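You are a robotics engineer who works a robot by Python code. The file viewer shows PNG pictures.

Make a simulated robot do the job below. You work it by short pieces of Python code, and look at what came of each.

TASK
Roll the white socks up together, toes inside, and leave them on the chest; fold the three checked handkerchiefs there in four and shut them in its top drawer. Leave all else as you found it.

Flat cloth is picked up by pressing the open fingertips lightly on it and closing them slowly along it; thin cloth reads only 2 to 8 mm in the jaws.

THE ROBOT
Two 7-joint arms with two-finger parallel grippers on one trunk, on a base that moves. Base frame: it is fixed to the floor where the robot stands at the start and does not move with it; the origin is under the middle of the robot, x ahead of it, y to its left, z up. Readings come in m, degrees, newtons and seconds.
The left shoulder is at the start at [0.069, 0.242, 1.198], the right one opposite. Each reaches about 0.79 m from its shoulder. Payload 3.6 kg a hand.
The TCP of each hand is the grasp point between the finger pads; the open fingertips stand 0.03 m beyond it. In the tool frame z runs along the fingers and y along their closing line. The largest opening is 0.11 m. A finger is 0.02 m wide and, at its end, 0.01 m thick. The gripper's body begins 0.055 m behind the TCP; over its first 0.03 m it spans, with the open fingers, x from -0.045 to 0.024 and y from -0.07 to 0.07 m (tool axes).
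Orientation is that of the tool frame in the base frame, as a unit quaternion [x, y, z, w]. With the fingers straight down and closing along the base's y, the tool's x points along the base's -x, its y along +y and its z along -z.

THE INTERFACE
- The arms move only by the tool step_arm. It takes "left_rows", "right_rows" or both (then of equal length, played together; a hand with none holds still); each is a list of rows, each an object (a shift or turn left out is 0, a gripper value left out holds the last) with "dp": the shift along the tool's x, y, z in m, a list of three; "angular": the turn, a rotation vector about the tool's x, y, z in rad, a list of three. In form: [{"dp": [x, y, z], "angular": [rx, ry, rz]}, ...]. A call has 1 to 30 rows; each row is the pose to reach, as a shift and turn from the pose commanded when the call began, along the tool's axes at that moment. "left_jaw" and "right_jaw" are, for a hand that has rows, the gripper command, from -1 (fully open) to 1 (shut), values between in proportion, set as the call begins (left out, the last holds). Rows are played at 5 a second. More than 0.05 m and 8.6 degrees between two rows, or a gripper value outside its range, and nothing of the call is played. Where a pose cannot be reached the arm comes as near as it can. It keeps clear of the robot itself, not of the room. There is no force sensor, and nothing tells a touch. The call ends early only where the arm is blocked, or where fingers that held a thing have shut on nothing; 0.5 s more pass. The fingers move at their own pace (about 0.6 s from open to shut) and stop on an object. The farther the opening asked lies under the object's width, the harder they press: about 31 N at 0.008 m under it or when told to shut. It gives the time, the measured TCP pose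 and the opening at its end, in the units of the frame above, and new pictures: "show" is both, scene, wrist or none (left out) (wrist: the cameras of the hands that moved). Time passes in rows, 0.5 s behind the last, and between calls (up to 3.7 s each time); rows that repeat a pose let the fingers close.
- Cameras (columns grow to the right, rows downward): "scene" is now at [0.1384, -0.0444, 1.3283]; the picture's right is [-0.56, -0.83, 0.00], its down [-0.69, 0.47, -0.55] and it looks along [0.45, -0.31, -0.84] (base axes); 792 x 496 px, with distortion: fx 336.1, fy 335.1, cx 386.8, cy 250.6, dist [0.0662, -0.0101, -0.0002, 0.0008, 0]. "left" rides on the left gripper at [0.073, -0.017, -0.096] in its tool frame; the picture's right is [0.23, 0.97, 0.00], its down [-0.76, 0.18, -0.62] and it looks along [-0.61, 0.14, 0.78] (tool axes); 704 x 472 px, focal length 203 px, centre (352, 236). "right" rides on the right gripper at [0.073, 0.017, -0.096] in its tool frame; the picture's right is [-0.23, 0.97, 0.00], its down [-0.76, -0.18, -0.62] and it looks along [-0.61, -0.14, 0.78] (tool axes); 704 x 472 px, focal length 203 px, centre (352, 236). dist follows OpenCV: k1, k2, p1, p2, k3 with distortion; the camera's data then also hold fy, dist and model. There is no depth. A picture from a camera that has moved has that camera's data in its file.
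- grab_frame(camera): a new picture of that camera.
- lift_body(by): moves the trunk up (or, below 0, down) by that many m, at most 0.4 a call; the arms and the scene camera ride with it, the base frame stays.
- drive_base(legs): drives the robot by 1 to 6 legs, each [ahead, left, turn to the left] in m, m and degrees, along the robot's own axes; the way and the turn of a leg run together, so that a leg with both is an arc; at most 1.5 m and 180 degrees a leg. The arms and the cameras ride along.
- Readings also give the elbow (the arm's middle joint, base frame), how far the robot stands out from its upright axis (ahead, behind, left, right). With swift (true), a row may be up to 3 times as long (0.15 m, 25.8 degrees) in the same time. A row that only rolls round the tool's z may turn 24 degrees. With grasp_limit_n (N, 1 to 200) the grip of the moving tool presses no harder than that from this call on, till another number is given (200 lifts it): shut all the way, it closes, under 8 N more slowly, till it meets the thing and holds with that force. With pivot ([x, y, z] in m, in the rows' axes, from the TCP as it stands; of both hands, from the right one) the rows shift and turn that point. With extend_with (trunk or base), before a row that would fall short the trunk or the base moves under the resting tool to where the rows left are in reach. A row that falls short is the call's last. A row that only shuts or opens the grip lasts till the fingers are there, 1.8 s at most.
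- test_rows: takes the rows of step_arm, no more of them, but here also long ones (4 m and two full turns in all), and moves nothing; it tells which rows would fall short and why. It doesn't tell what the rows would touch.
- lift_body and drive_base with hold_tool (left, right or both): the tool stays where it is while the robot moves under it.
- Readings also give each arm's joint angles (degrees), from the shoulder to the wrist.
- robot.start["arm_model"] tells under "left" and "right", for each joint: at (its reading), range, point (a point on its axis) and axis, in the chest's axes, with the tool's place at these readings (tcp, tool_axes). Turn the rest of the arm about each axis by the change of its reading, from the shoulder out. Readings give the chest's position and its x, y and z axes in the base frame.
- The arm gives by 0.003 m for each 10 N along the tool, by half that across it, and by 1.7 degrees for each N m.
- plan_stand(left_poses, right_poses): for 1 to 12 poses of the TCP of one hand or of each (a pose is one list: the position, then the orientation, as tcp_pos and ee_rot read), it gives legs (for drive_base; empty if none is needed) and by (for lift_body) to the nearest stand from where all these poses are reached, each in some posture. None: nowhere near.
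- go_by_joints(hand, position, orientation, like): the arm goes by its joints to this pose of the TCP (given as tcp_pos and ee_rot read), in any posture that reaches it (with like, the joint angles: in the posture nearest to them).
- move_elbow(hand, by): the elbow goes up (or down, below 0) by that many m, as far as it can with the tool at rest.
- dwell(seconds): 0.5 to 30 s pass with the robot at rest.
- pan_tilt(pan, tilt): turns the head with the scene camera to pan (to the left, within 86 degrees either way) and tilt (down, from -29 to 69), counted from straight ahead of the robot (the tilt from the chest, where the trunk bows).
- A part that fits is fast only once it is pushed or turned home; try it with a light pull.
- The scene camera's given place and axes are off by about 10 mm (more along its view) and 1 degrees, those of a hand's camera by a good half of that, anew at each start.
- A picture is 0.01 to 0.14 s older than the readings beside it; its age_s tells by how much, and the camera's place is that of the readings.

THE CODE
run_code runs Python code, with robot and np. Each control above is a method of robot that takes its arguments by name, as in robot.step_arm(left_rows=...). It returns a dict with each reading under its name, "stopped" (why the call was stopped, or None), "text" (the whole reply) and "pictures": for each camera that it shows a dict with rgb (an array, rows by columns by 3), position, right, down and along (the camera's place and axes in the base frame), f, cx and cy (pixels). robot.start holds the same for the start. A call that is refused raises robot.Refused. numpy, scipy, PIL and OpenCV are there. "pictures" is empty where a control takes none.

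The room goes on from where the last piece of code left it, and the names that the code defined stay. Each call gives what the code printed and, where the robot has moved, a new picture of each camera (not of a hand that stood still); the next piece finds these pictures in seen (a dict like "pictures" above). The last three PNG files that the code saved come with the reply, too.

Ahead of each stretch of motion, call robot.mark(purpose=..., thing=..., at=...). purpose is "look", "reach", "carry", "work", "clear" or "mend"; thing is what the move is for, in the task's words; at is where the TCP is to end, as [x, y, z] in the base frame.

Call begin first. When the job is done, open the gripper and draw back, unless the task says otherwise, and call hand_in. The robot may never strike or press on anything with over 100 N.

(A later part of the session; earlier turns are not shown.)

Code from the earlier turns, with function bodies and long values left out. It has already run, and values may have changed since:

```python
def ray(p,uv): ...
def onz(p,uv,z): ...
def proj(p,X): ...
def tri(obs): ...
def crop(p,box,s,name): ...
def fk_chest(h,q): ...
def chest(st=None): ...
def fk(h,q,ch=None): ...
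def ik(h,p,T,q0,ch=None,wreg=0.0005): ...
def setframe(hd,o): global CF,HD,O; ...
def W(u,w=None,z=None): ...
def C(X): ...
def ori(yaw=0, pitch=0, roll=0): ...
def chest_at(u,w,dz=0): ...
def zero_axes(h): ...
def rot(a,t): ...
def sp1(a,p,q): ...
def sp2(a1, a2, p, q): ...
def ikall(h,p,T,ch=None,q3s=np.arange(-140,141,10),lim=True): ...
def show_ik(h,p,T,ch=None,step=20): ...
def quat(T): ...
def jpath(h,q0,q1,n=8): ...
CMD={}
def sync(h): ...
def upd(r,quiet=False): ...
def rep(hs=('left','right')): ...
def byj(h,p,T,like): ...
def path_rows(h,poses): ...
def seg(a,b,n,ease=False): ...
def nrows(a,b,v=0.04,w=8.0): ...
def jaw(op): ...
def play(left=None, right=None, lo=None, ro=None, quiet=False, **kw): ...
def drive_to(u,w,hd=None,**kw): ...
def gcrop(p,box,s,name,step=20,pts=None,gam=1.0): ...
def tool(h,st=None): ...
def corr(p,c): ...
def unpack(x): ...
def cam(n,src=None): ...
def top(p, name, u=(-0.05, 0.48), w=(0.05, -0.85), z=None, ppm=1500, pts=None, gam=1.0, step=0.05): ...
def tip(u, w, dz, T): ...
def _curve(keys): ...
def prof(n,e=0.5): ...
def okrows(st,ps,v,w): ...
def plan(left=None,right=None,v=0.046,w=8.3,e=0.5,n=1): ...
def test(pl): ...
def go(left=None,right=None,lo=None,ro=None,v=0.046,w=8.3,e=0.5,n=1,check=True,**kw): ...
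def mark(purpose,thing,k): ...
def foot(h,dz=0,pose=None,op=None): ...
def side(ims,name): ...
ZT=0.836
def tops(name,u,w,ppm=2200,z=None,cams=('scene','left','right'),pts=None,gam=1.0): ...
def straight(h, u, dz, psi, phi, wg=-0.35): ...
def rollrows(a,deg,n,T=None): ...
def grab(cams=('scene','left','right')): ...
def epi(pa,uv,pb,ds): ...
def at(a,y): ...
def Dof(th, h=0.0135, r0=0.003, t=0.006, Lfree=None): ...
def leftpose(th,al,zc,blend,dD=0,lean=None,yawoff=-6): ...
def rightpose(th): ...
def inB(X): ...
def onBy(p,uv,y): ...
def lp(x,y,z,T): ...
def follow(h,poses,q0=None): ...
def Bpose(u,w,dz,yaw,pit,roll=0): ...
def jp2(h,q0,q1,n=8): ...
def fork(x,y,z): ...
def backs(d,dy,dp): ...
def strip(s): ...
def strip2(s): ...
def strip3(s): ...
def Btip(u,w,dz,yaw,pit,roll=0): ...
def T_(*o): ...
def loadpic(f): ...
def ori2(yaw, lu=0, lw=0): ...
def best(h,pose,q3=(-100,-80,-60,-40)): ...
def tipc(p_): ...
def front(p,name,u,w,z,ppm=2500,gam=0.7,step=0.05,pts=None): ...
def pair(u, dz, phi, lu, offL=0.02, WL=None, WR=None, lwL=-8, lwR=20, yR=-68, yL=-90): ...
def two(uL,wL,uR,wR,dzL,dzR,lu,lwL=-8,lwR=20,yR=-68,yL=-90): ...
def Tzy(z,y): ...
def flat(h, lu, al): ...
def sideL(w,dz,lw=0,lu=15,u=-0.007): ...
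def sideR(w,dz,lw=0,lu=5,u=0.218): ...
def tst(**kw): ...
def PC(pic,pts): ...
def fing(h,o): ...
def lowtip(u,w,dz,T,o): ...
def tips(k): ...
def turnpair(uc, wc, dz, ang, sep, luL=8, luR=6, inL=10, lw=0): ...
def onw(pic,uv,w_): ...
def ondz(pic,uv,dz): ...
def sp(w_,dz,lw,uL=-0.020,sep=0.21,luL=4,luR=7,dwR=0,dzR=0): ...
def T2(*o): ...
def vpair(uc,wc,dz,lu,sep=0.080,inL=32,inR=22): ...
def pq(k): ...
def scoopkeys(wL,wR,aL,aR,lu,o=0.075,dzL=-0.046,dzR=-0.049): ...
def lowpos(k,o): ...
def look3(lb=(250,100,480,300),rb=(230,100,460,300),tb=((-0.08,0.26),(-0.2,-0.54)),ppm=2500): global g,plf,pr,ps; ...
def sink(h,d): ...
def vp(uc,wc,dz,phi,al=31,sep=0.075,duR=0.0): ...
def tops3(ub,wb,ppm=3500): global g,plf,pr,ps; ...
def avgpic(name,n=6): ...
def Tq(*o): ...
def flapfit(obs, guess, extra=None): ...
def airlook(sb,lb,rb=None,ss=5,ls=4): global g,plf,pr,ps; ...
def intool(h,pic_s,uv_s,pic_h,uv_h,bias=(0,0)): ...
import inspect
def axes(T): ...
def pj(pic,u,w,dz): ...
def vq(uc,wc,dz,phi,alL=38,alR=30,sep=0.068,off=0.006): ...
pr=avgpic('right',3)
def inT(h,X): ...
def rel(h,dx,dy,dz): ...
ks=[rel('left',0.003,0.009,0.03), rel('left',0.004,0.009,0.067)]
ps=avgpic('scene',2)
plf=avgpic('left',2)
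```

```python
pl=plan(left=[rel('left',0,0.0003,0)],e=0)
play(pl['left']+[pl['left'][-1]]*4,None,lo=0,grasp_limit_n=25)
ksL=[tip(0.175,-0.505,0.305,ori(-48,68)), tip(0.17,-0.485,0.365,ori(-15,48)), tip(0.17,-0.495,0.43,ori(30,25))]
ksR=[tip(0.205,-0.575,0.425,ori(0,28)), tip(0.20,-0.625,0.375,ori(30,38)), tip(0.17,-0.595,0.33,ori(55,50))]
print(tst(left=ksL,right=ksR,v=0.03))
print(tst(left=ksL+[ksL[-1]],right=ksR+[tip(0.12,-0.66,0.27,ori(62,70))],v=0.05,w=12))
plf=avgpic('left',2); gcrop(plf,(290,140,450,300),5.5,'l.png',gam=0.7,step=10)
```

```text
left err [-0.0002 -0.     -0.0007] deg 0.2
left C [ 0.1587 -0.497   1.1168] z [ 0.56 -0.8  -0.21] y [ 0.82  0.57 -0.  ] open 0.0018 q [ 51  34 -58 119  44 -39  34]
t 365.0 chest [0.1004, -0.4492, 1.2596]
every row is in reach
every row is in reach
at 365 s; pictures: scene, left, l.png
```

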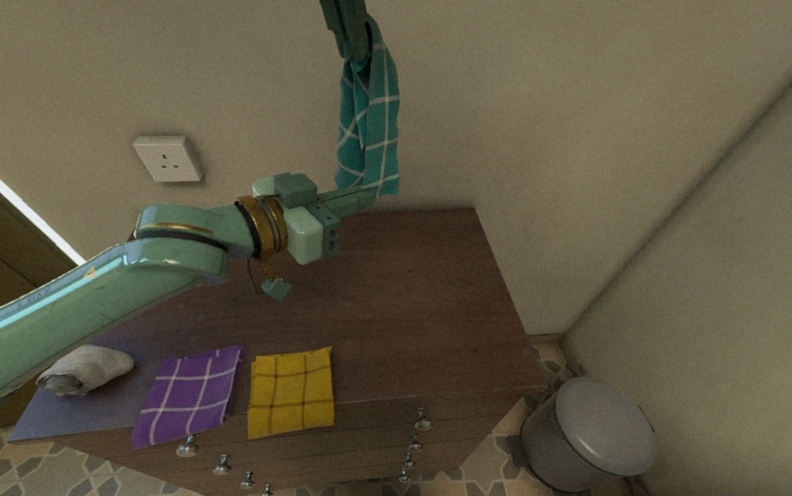

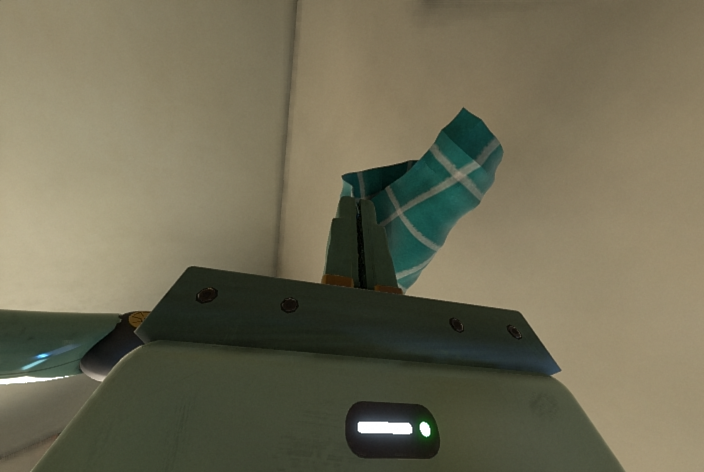

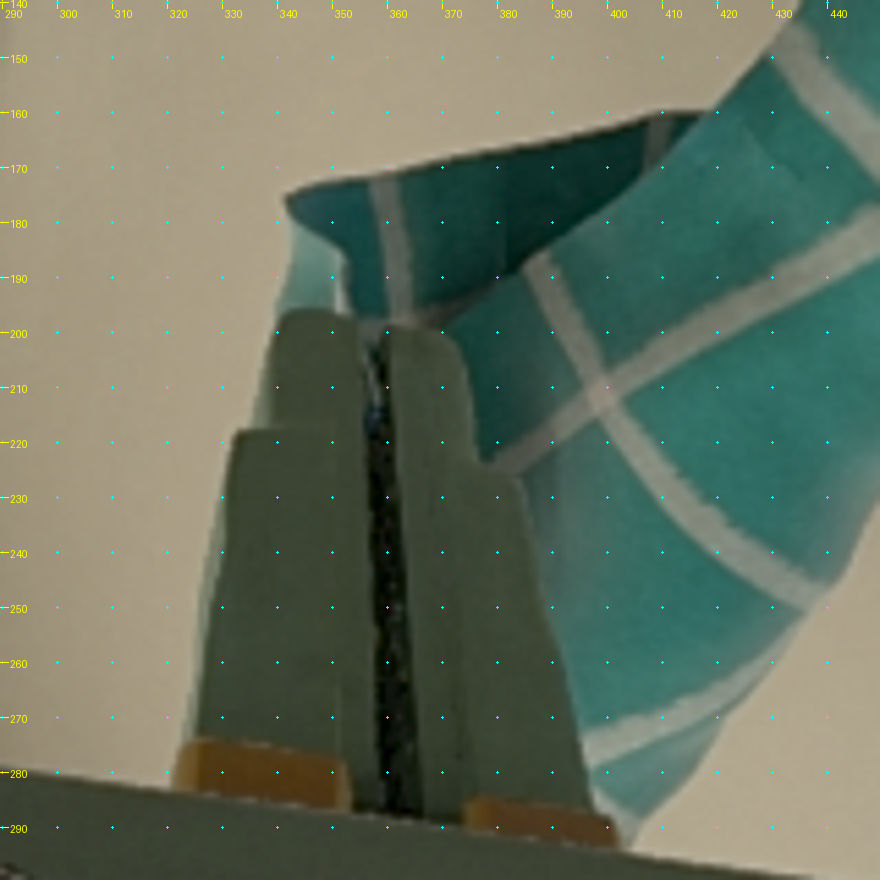

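```python
mark('work','teal handkerchief: open it out',ksL[-1])
go(left=ksL[:2],right=ksR[:2],v=0.03)
ps=avgpic('scene',2); pr=avgpic('right',2)
gcrop(ps,(290,30,520,270),4,'s.png',gam=0.65,step=10)
gcrop(pr,(270,60,470,280),4.5,'r.png',gam=0.65,step=10)
```

```text
left err [-0.0006 -0.004  -0.0009] deg 0.8
right err [-0.0014  0.0026  0.0002] deg 1.2
left C [ 0.1478 -0.4832  1.2202] z [ 0.72 -0.2  -0.67] y [ 0.27  0.96 -0.  ] open 0.0031 q [  87   18  -64  118   90 -127  113]
right C [ 0.1826 -0.6317  1.2348] z [ 0.53  0.33 -0.78] y [-0.51  0.86  0.02] open 0.0028 q [  93   43  -63  112  106 -100   68]
t 367.3 chest [0.1003, -0.4493, 1.261]
at 367 s; pictures: scene, right, left, s.png, r.png
```

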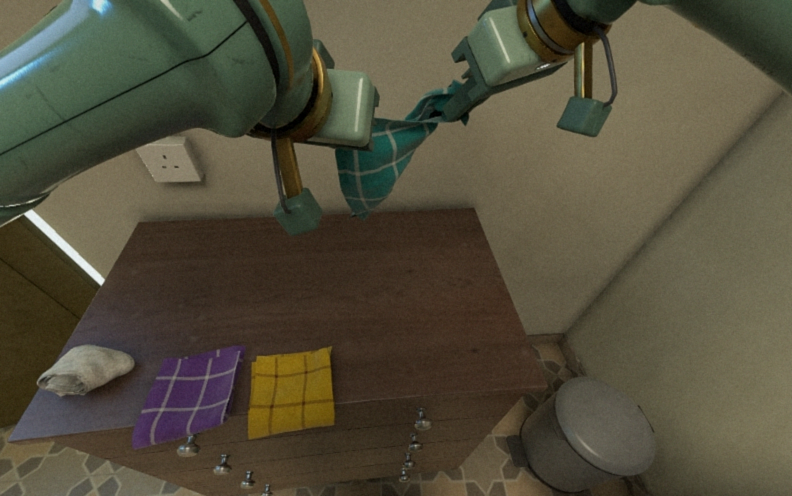

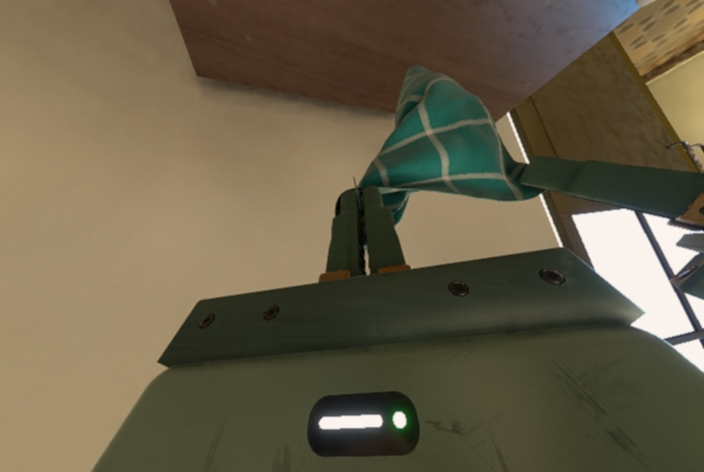

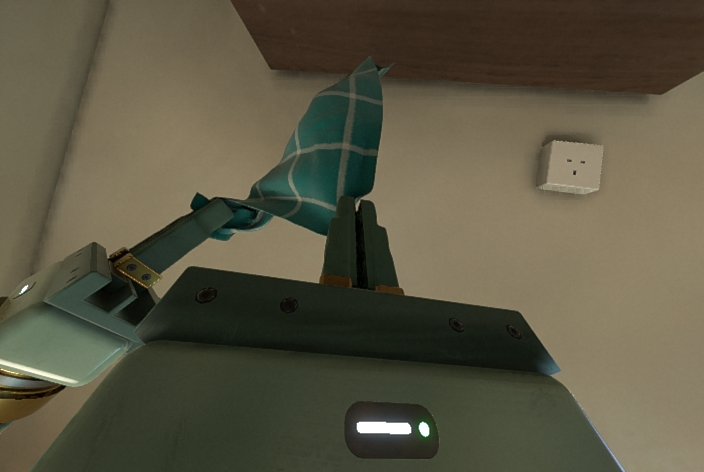

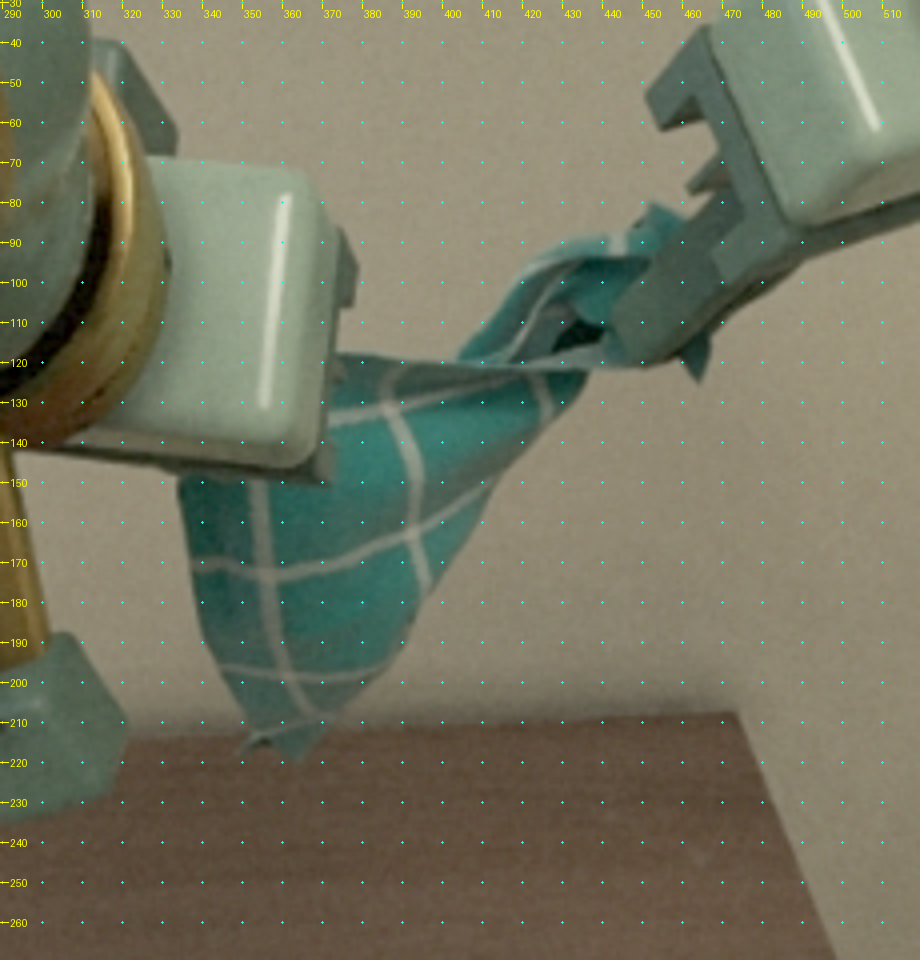

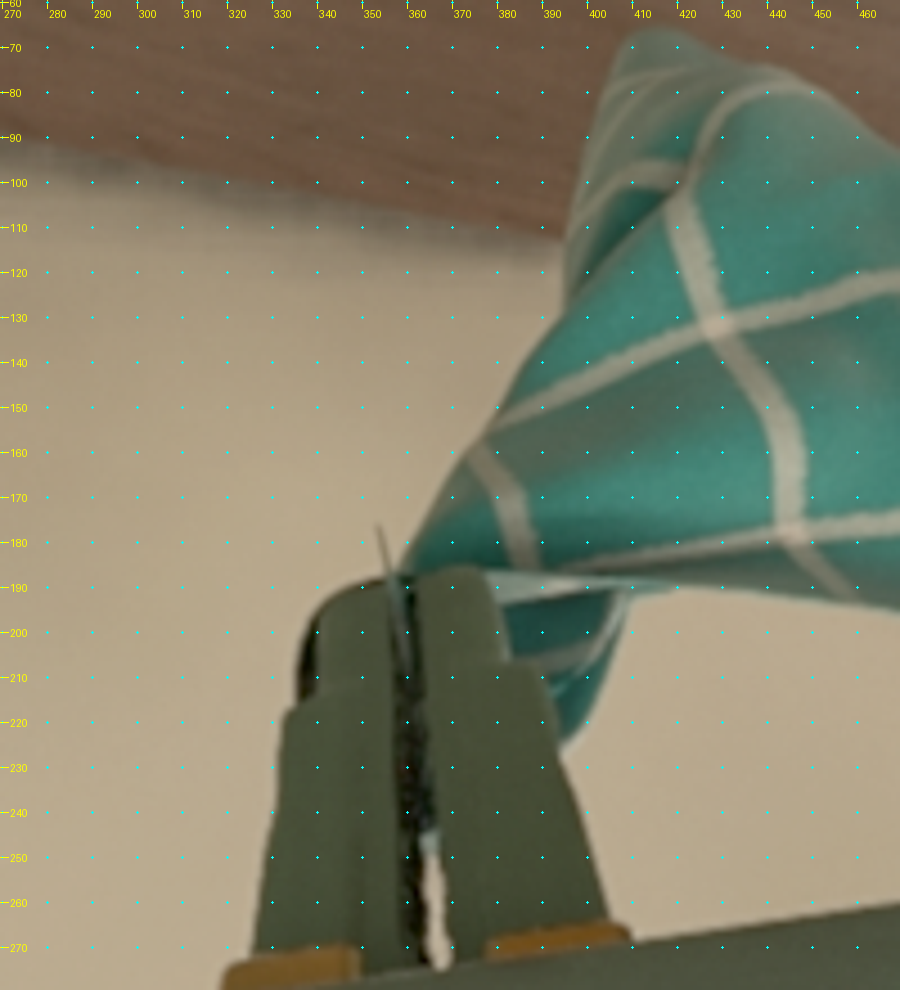

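```python
kL3=tip(0.17,-0.495,0.43,ori(25,25)); kR3=tip(0.175,-0.575,0.35,ori(50,48)); kR4=tip(0.11,-0.65,0.30,ori(60,68))
print(tst(left=[kL3,kL3],right=[kR3,kR4],v=0.03))
go(left=[kL3],right=[kR3],v=0.03)
mark('clear','teal handkerchief',kR4)
pl=plan(right=[kR4],v=0.022)
hold=plan(right=[rel('right',0,0,-0.002)],e=0)['right']
play(None,hold*2+pl['right'],ro=0.04)
```

```text
every row is in reach
left err [-0.0004 -0.002  -0.0008] deg 0.3
right err [ 0.0004 -0.0014  0.001 ] deg 0.5
left C [ 0.1581 -0.5023  1.2924] z [ 0.38  0.18 -0.91] y [-0.42  0.91  0.  ] open 0.0018 q [ 121    2  -84   77  139 -135  148]
right C [ 0.1611 -0.5935  1.2071] z [ 0.48  0.57 -0.66] y [-0.77  0.64  0.  ] open 0.0029 q [ 79  45 -55 119  98 -83  44]
t 369.4 chest [0.1005, -0.4494, 1.2598]
right err [ 0.0003 -0.0011 -0.0004] deg 0.3
right C [ 0.0964 -0.6752  1.1468] z [ 0.47  0.8  -0.37] y [-0.86  0.5  -0.  ] open 0.0399 q [ 39  74 -36 131 105 -36 -10]
t 371.7 chest [0.1004, -0.4491, 1.2599]
at 372 s; pictures: scene, right, left
```

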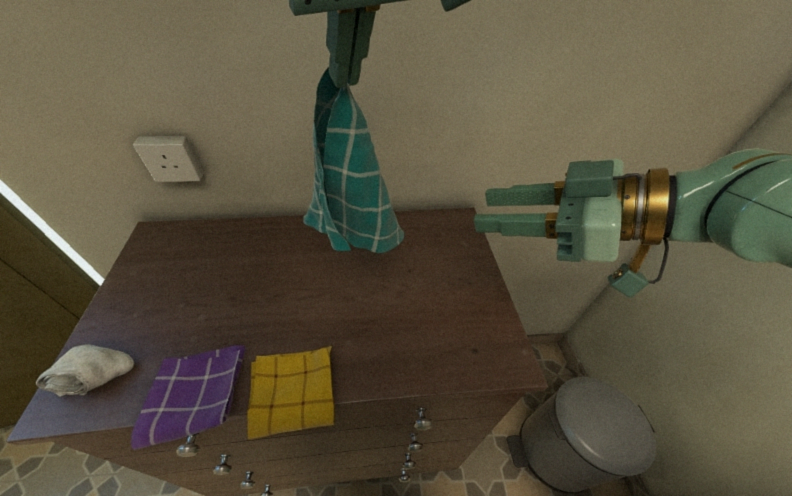

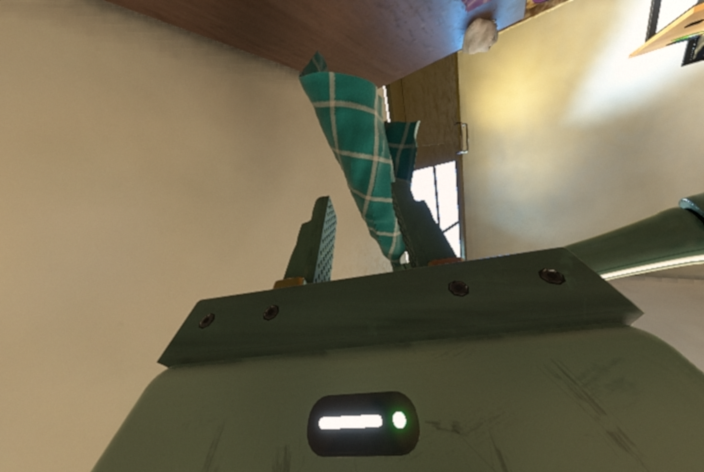

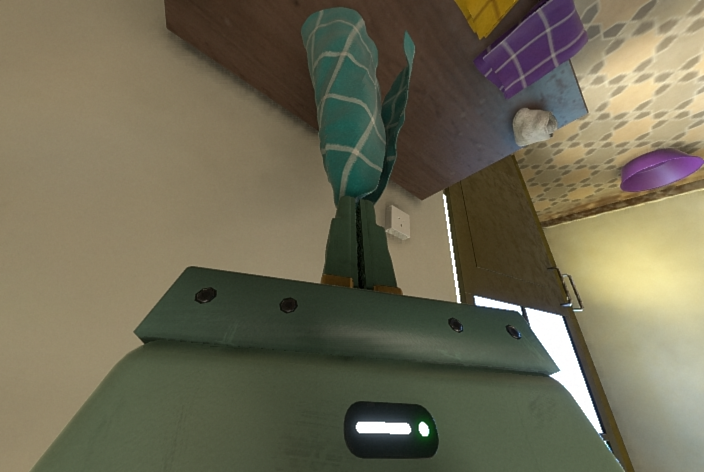

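```python
ps=avgpic('scene',3); plf=avgpic('left',3); pr=avgpic('right',3)
gcrop(ps,(270,20,470,290),3.8,'s.png',gam=0.65,step=10)
gcrop(plf,(270,0,450,230),4.4,'l.png',gam=0.65,step=10)
gcrop(pr,(240,60,480,300),4.2,'r.png',gam=0.65,step=10)
```

```text
at 374 s; pictures: s.png, l.png, r.png
```

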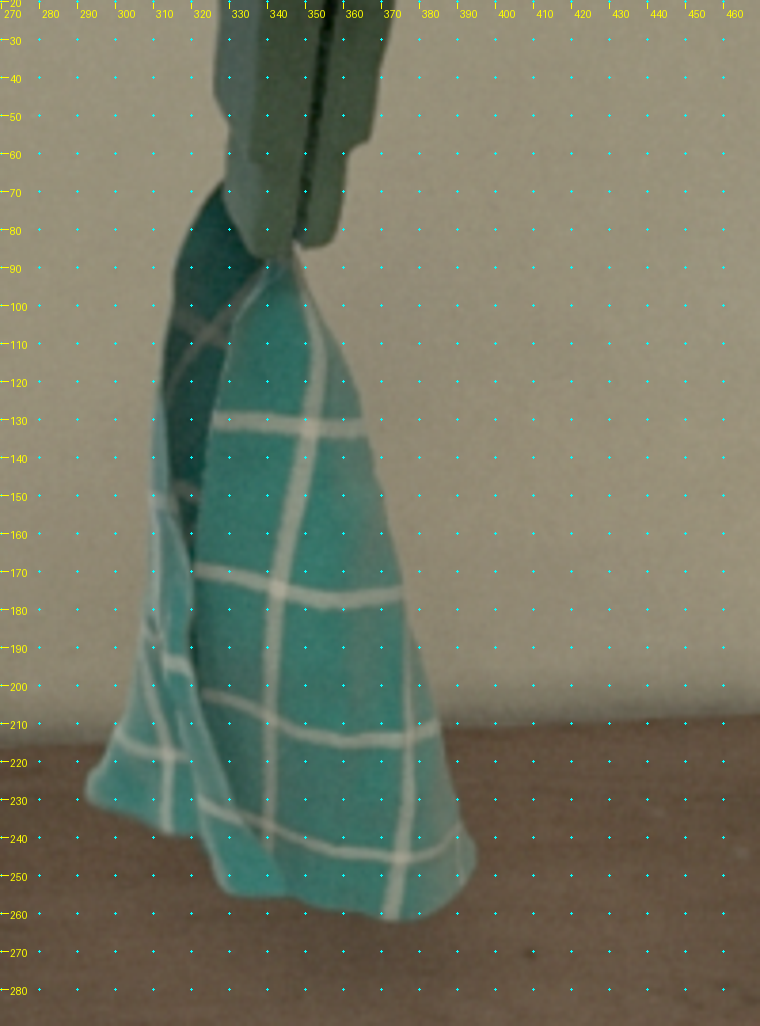

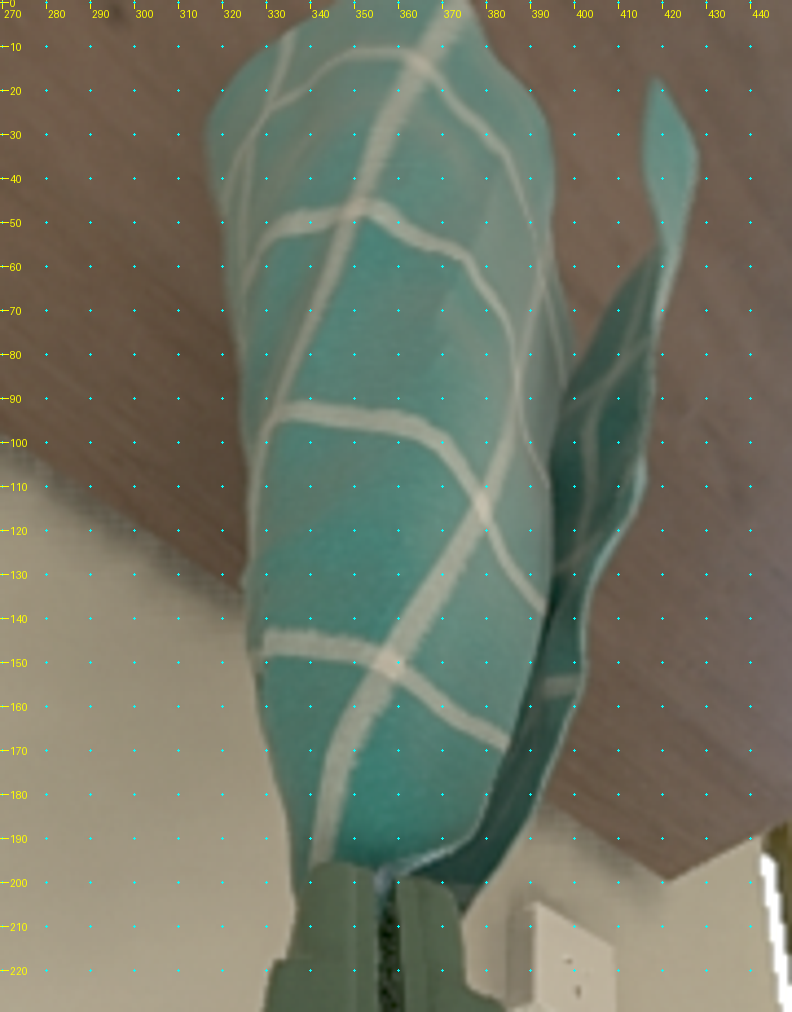

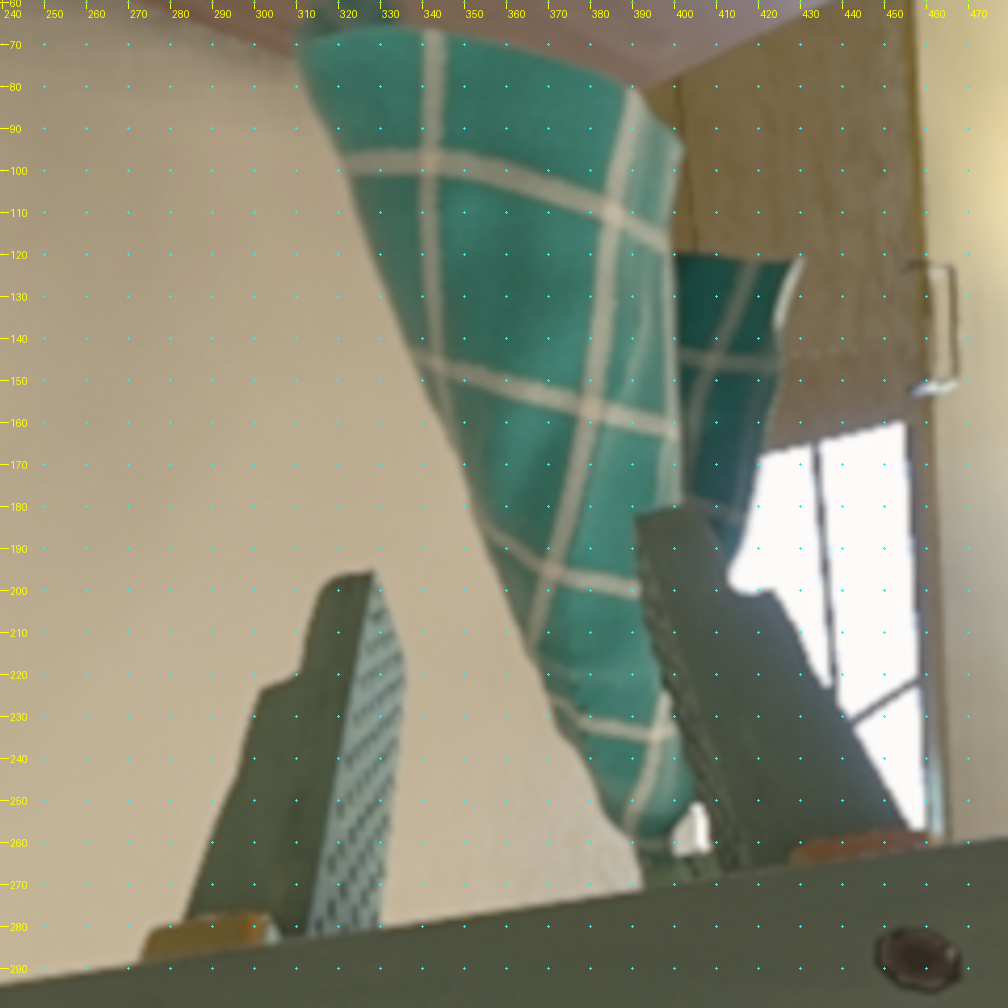

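```python
ps=avgpic('scene',3); plf=avgpic('left',3); pr=avgpic('right',3)
gcrop(ps,(280,130,410,275),7,'s.png',gam=0.6,step=10)
gcrop(plf,(350,0,450,130),7,'l.png',gam=0.65,step=10)
gcrop(pr,(290,40,450,210),6,'r.png',gam=0.65,step=10)
```

```text
at 376 s; pictures: s.png, l.png, r.png
```

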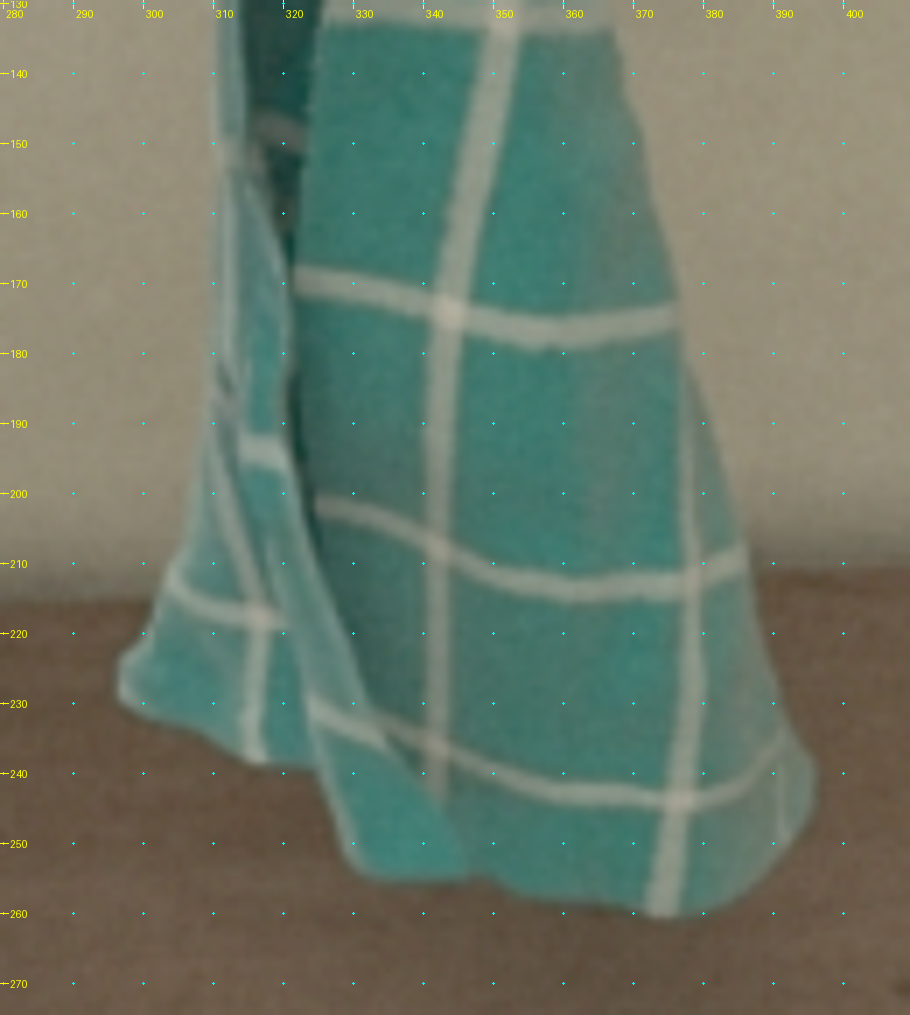

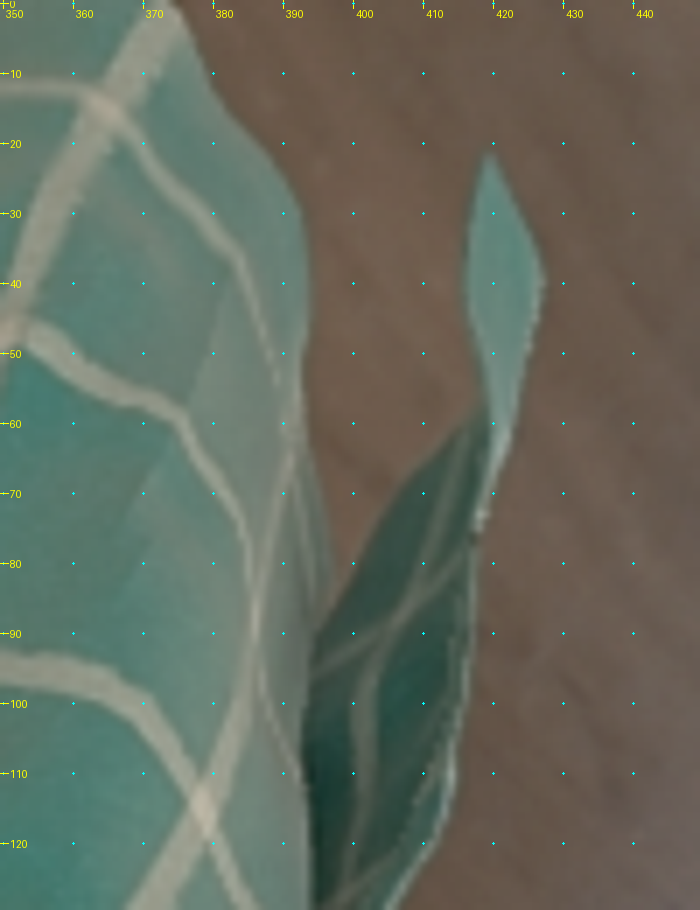

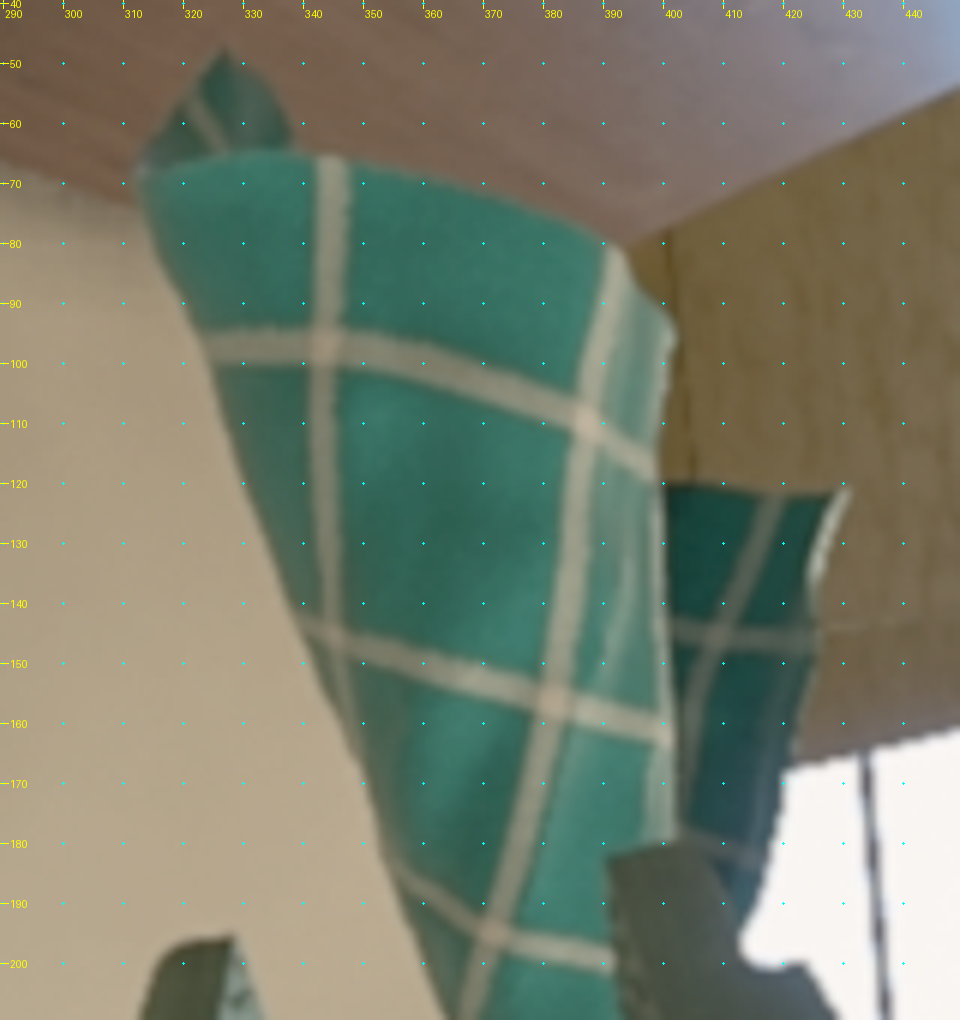

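```python
print('C2',Tq((ps,(346,255)),(plf,(419,21)),(pr,(431,121))))
print('C2 hem s1',Tq((ps,(334,236)),(pr,(425,145.5))))
print('C2 bot s1',Tq((ps,(315.5,238.5)),(pr,(418,121.5))), Tq((ps,(315.5,238.5)),(plf,(416,60))))
print('C2 x',Tq((ps,(316.5,218)),(pr,(408,145))), Tq((ps,(316.5,218)),(plf,(407,87))))
print('C2 bend',Tq((ps,(331,254)),(plf,(427,38))))
print('C4 x',Tq((ps,(342,236)),(pr,(386.5,110)),(plf,(383,37))))
print('C4 x2',Tq((ps,(377,244)),(pr,(343.5,98)),(plf,(364,14))))
print('C4 x3',Tq((ps,(342,207.5)),(pr,(382,157)),(plf,(385,75))))
print('C4',Tq((plf,(394,40)),(pr,(402,94))))
print(tips(CMD['left']),tips(CMD['right']))
```

```text
C2 (array([ 0.106, -0.485,  0.237]), array([3.4, 9. , 2.9]))
C2 hem s1 (array([ 0.114, -0.473,  0.262]), array([1.9, 2.1]))
C2 bot s1 (array([ 0.133, -0.445,  0.231]), array([2.8, 3.2])) (array([ 0.137, -0.452,  0.228]), array([5.6, 7.6]))
C2 x (array([ 0.148, -0.449,  0.257]), array([1.4, 1.4])) (array([ 0.152, -0.452,  0.253]), array([2.9, 3.8]))
C2 bend (array([ 0.117, -0.464,  0.223]), array([0.6, 0.9]))
C4 x (array([ 0.153, -0.489,  0.212]), array([ 7.4,  1.3, 11.7]))
C4 x2 (array([ 0.167, -0.531,  0.189]), array([ 2.7, 17.4, 15. ]))
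C4 x3 (array([ 0.163, -0.486,  0.263]), array([2.3, 6.7, 9. ]))
C4 (array([ 0.14 , -0.482,  0.199]), array([5.6, 4.6]))
[ 0.17  -0.495  0.43 ] [ 0.11 -0.65  0.3 ]
at 376 s; pictures: none, as the robot has not moved
```

```python
from scipy.spatial.transform import Rotation as Rot
def roll(k,deg):
    p,T=k; return (p,T@Rot.from_rotvec([0,0,np.radians(deg)]).as_matrix())
kA=tip(0.17,-0.51,0.43,ori2(-55,6,-23))
kRw=tip(0.185,-0.65,0.265,ori(116,72))
pl=plan(left=[tip(0.17,-0.50,0.43,ori2(-15,18,-8)),kA],right=[tip(0.15,-0.665,0.28,ori(88,70)),kRw],v=0.03,e=0)
print({k:len(v) for k,v in pl.items()})
print(axes(kA[1])); print(axes(roll(kA,35)[1])); print(axes(roll(kA,210)[1]))
rl1=pl['left']+[roll(kA,15*i) for i in range(1,6)]
rr1=pl['right']+[pl['right'][-1]]*5
print(test({'left':rl1,'right':rr1}))
```

```text
{'left': 11, 'right': 11}
('x', array([-0.54,  0.75, -0.38]), 'y', array([ 0.84,  0.53, -0.14]), 'z', array([ 0.1 , -0.39, -0.92]))
('x', array([ 0.04,  0.92, -0.39]), 'y', array([0.99, 0.  , 0.1 ]), 'z', array([ 0.1 , -0.39, -0.92]))
('x', array([ 0.05, -0.92,  0.4 ]), 'y', array([-0.99, -0.08, -0.07]), 'z', array([ 0.1 , -0.39, -0.92]))
right hand would fall short: row 11, 12, 13, 14, 15, 16 (row 11: joint 5 at its end (1 is at the shoulder); short by 0.011 m and 7.0 degrees; another posture of the arm reaches the last pose; with extend_with the robot looks for a place from which the rows are in reach)
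at 376 s; pictures: scene
```

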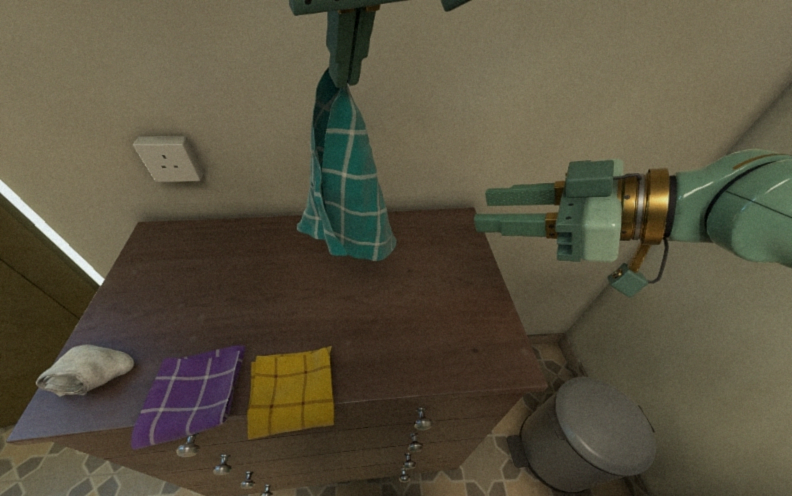

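```python
for yw,pt in [(108,70),(108,64),(102,70),(112,62)]:
    kRw=tip(0.17,-0.65,0.265,ori(yw,pt))
    kRg=tip(0.15,-0.565,0.24,ori(yw,pt))
    print(yw,pt,tst(right=[tip(0.14,-0.665,0.28,ori(84,68)),kRw,kRg],v=0.03)[:150])
```

```text
108 70 every row is in reach
108 64 every row is in reach
102 70 every row is in reach
112 62 every row is in reach
at 376 s; pictures: scene
```

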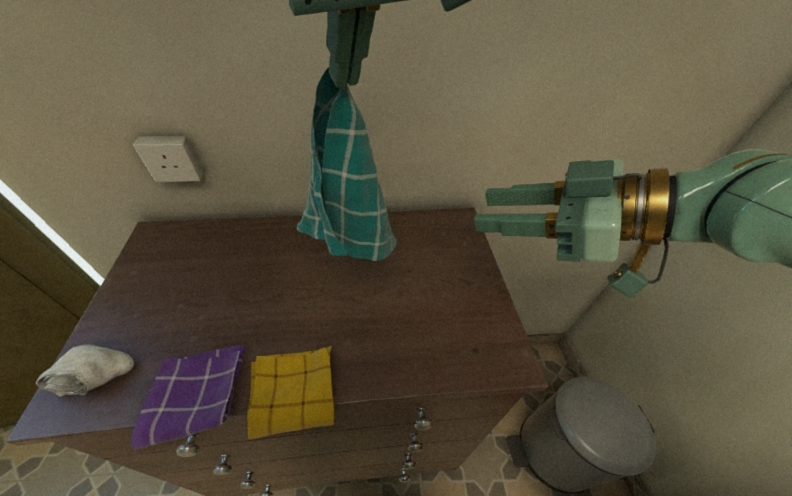

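```python
kRw=tip(0.165,-0.655,0.265,ori(104,70))
pl=plan(left=[tip(0.17,-0.50,0.43,ori2(-15,18,-8)),kA],right=[tip(0.14,-0.665,0.28,ori(84,68)),kRw],v=0.03,e=0)
rl1=pl['left']+[roll(kA,14*i) for i in range(1,6)]
rr1=pl['right']+[pl['right'][-1]]*5
t=test({'left':rl1,'right':rr1}); print(t)
assert t.startswith('every')
mark('work','teal handkerchief: turn the next corner to the right hand',kA)
play(rl1,rr1,ro=0.028)
rl2=[roll(kA,70+a) for a in (12,27,43,59,75,91,106,120,132,140,144)]
t=test({'left':rl2}); print(t)
if t.startswith('every'): play(rl2,None)
```

```text
every row is in reach
left err [ 0.0006 -0.0006  0.    ] deg 0.2
right err [-0.     -0.0003  0.    ] deg 0.2
left C [ 0.1677 -0.4988  1.2935] z [ 0.1  -0.39 -0.92] y [ 0.79 -0.53  0.31] open 0.0018 q [  95    6  -46   77  136 -141   -4]
right C [ 0.1718 -0.6827  1.1113] z [-0.23  0.91 -0.34] y [-0.97 -0.24 -0.  ] open 0.0279 q [  60   42  -45   75  163 -108  -44]
t 379.9 chest [0.1003, -0.4492, 1.2603]
every row is in reach
left err [-0.0004 -0.0012 -0.0001] deg 0.3
left C [ 0.1667 -0.4995  1.2934] z [ 0.1  -0.39 -0.92] y [-0.99 -0.02 -0.1 ] open 0.0018 q [  93    4  -42   77  137 -146 -143]
t 382.5 chest [0.1002, -0.4494, 1.2598]
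at 383 s; pictures: scene, right, left
```

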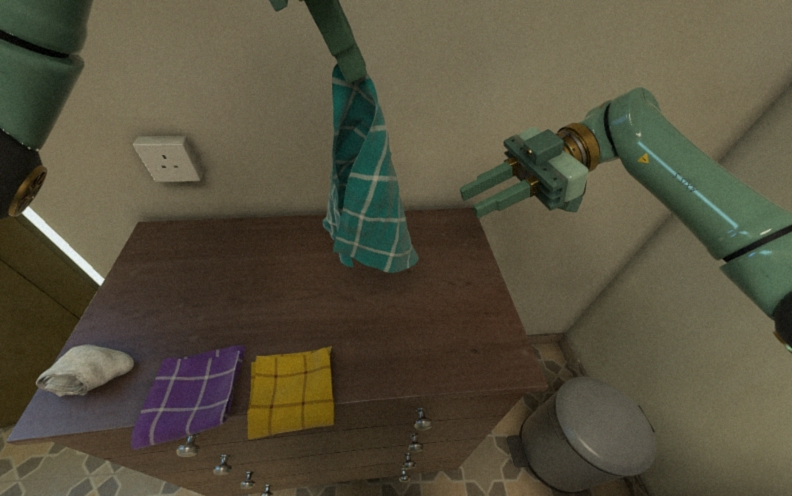

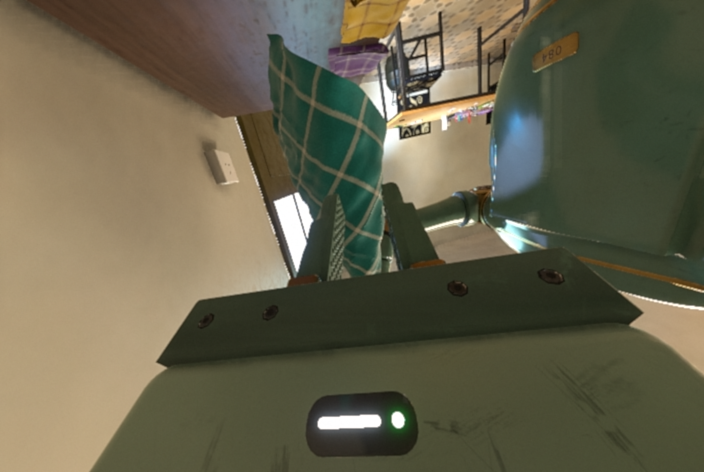

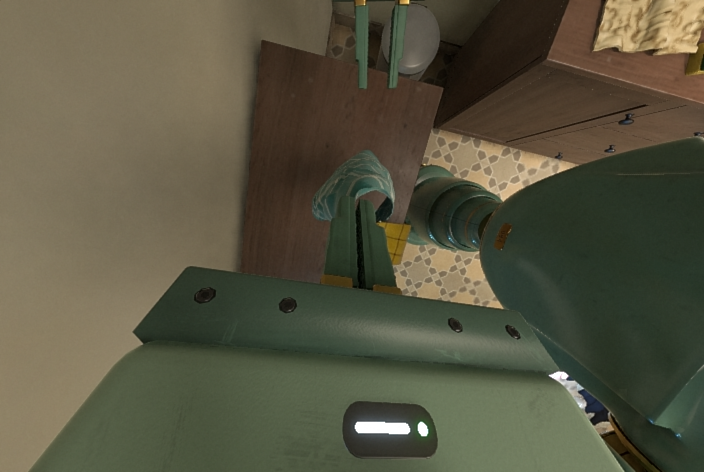

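```python
ps=avgpic('scene',2); plf=avgpic('left',2); pr=avgpic('right',2)
gcrop(ps,(295,30,445,290),4.2,'s.png',gam=0.6,step=10)
gcrop(plf,(290,120,430,290),6,'l.png',gam=0.6,step=10)
gcrop(pr,(240,10,440,290),3.8,'r.png',gam=0.65,step=10)
```

```text
at 386 s; pictures: s.png, l.png, r.png
```

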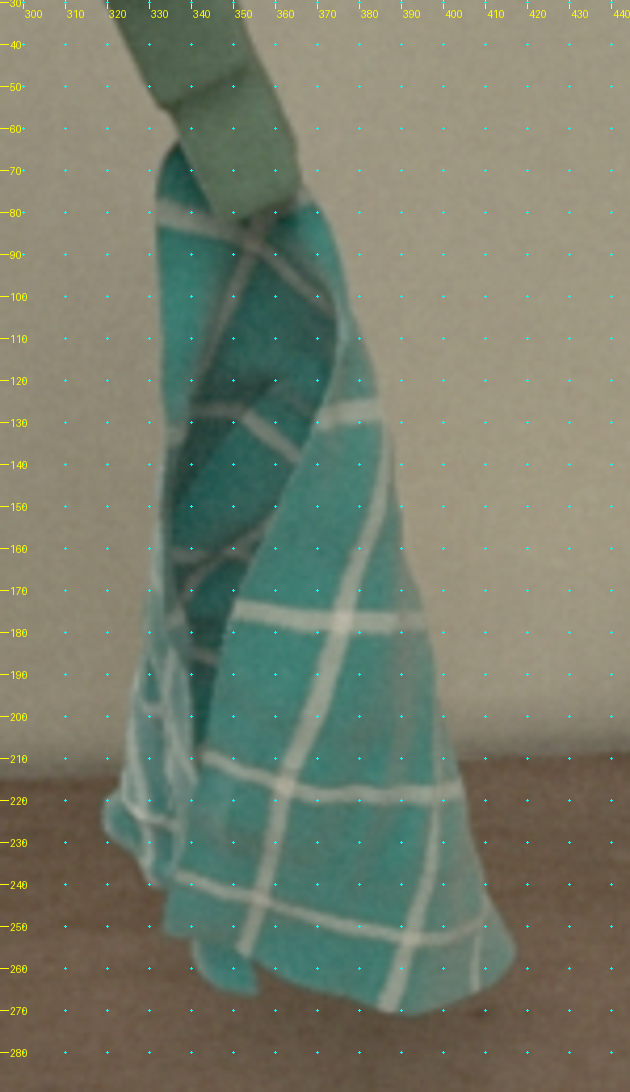

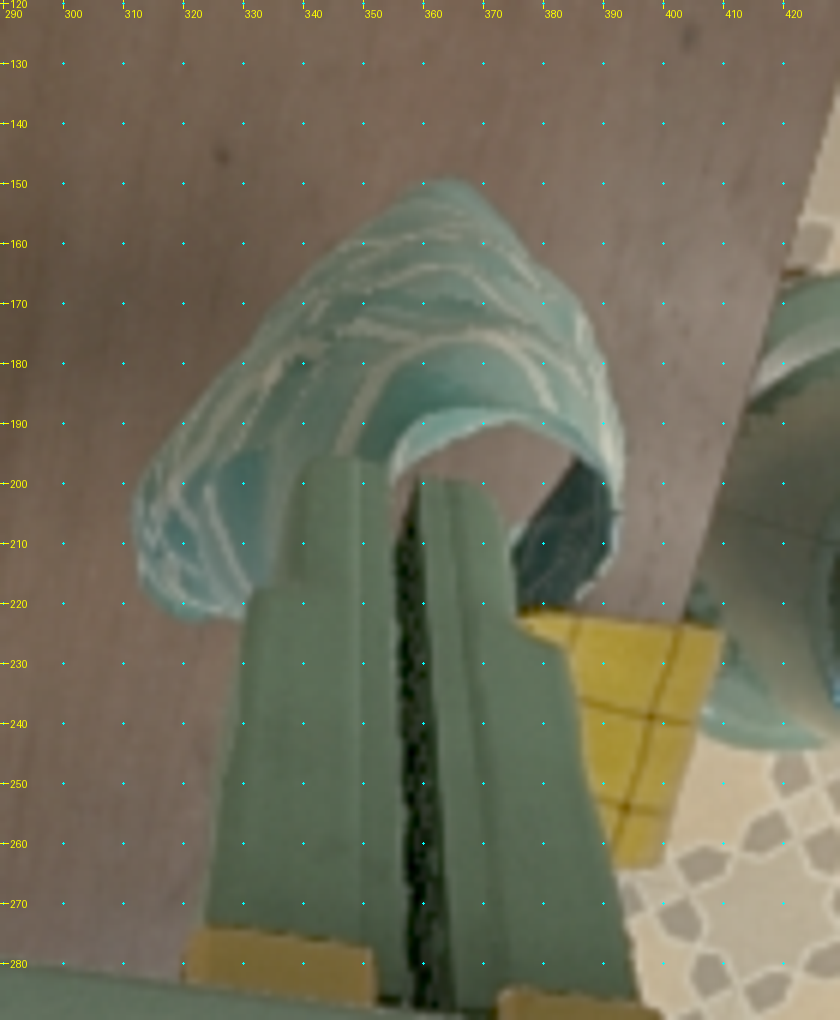

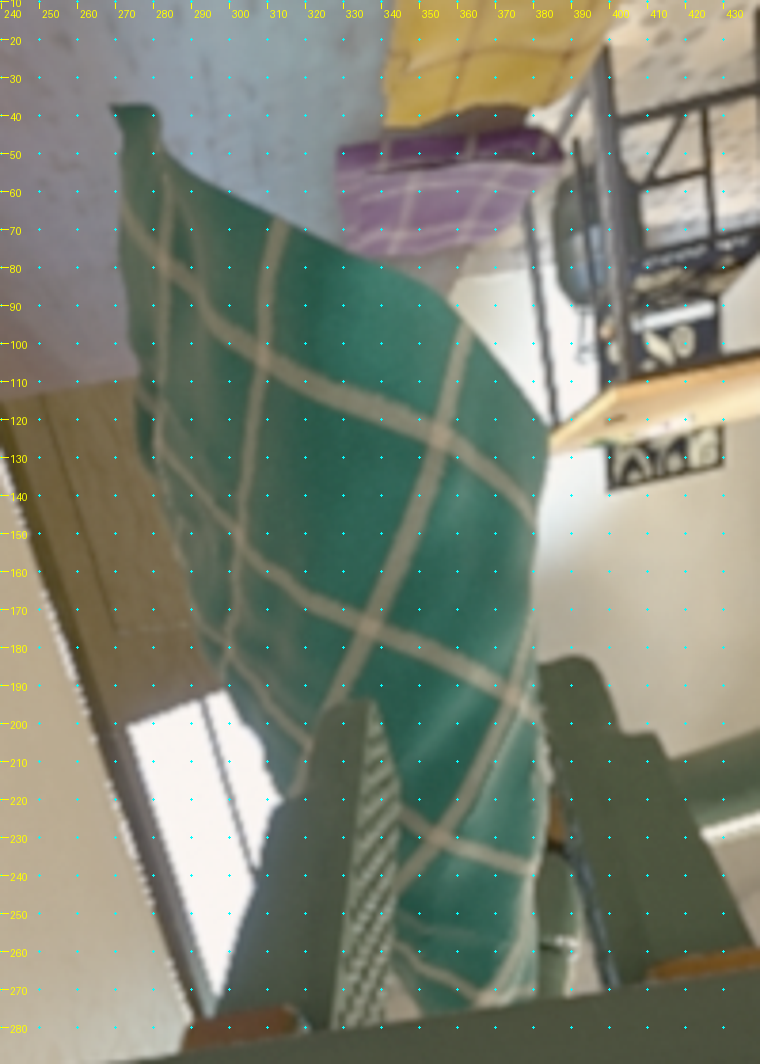

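```python
kB=tip(0.17,-0.51,0.43,ori2(-198,-6,-32))
print(axes(kB[1]))
print(tst(left=[kB],w=7))
mark('work','teal handkerchief: turn the next corner to the right hand',kB)
go(left=[kB],w=7)
```

```text
('x', array([ 0.96, -0.26,  0.06]), 'y', array([-0.25, -0.81,  0.53]), 'z', array([-0.09, -0.53, -0.84]))
every row is in reach
left err [ 0.0004 -0.0008 -0.0001] deg 0.4
left C [ 0.1731 -0.4949  1.2912] z [-0.08 -0.53 -0.84] y [-0.25 -0.81  0.53] open 0.0018 q [  99   12  -56   70  144 -122  -90]
t 388.9 chest [0.1004, -0.4492, 1.2598]
at 389 s; pictures: scene, left
```

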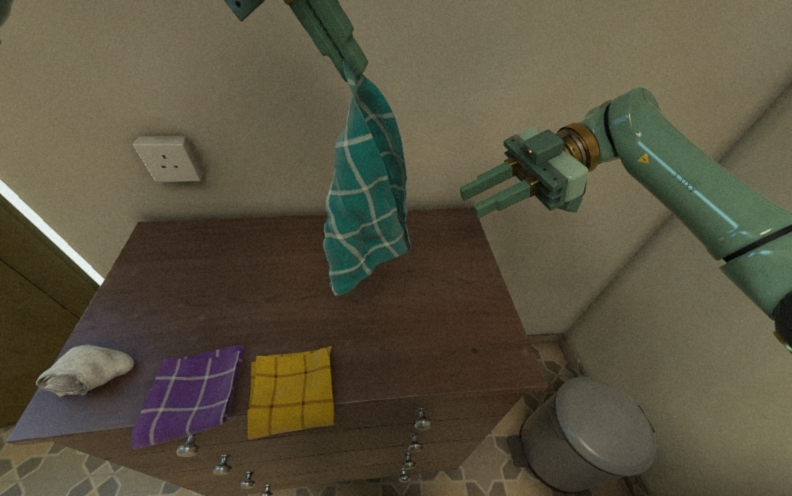

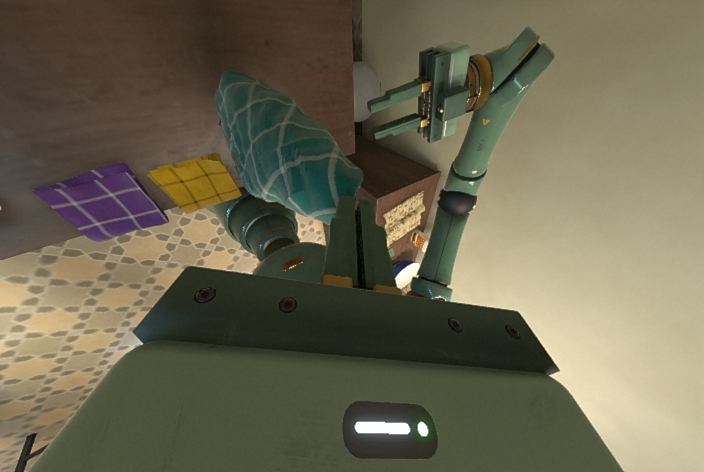

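```python
ps=avgpic('scene',2); plf=avgpic('left',2); pr=avgpic('right',2)
gcrop(ps,(295,30,445,290),4.2,'s.png',gam=0.6,step=10)
gcrop(plf,(200,60,400,290),4.5,'l.png',gam=0.6,step=10)
gcrop(pr,(240,10,440,290),3.8,'r.png',gam=0.65,step=10)
```

```text
at 389 s; pictures: s.png, l.png, r.png
```

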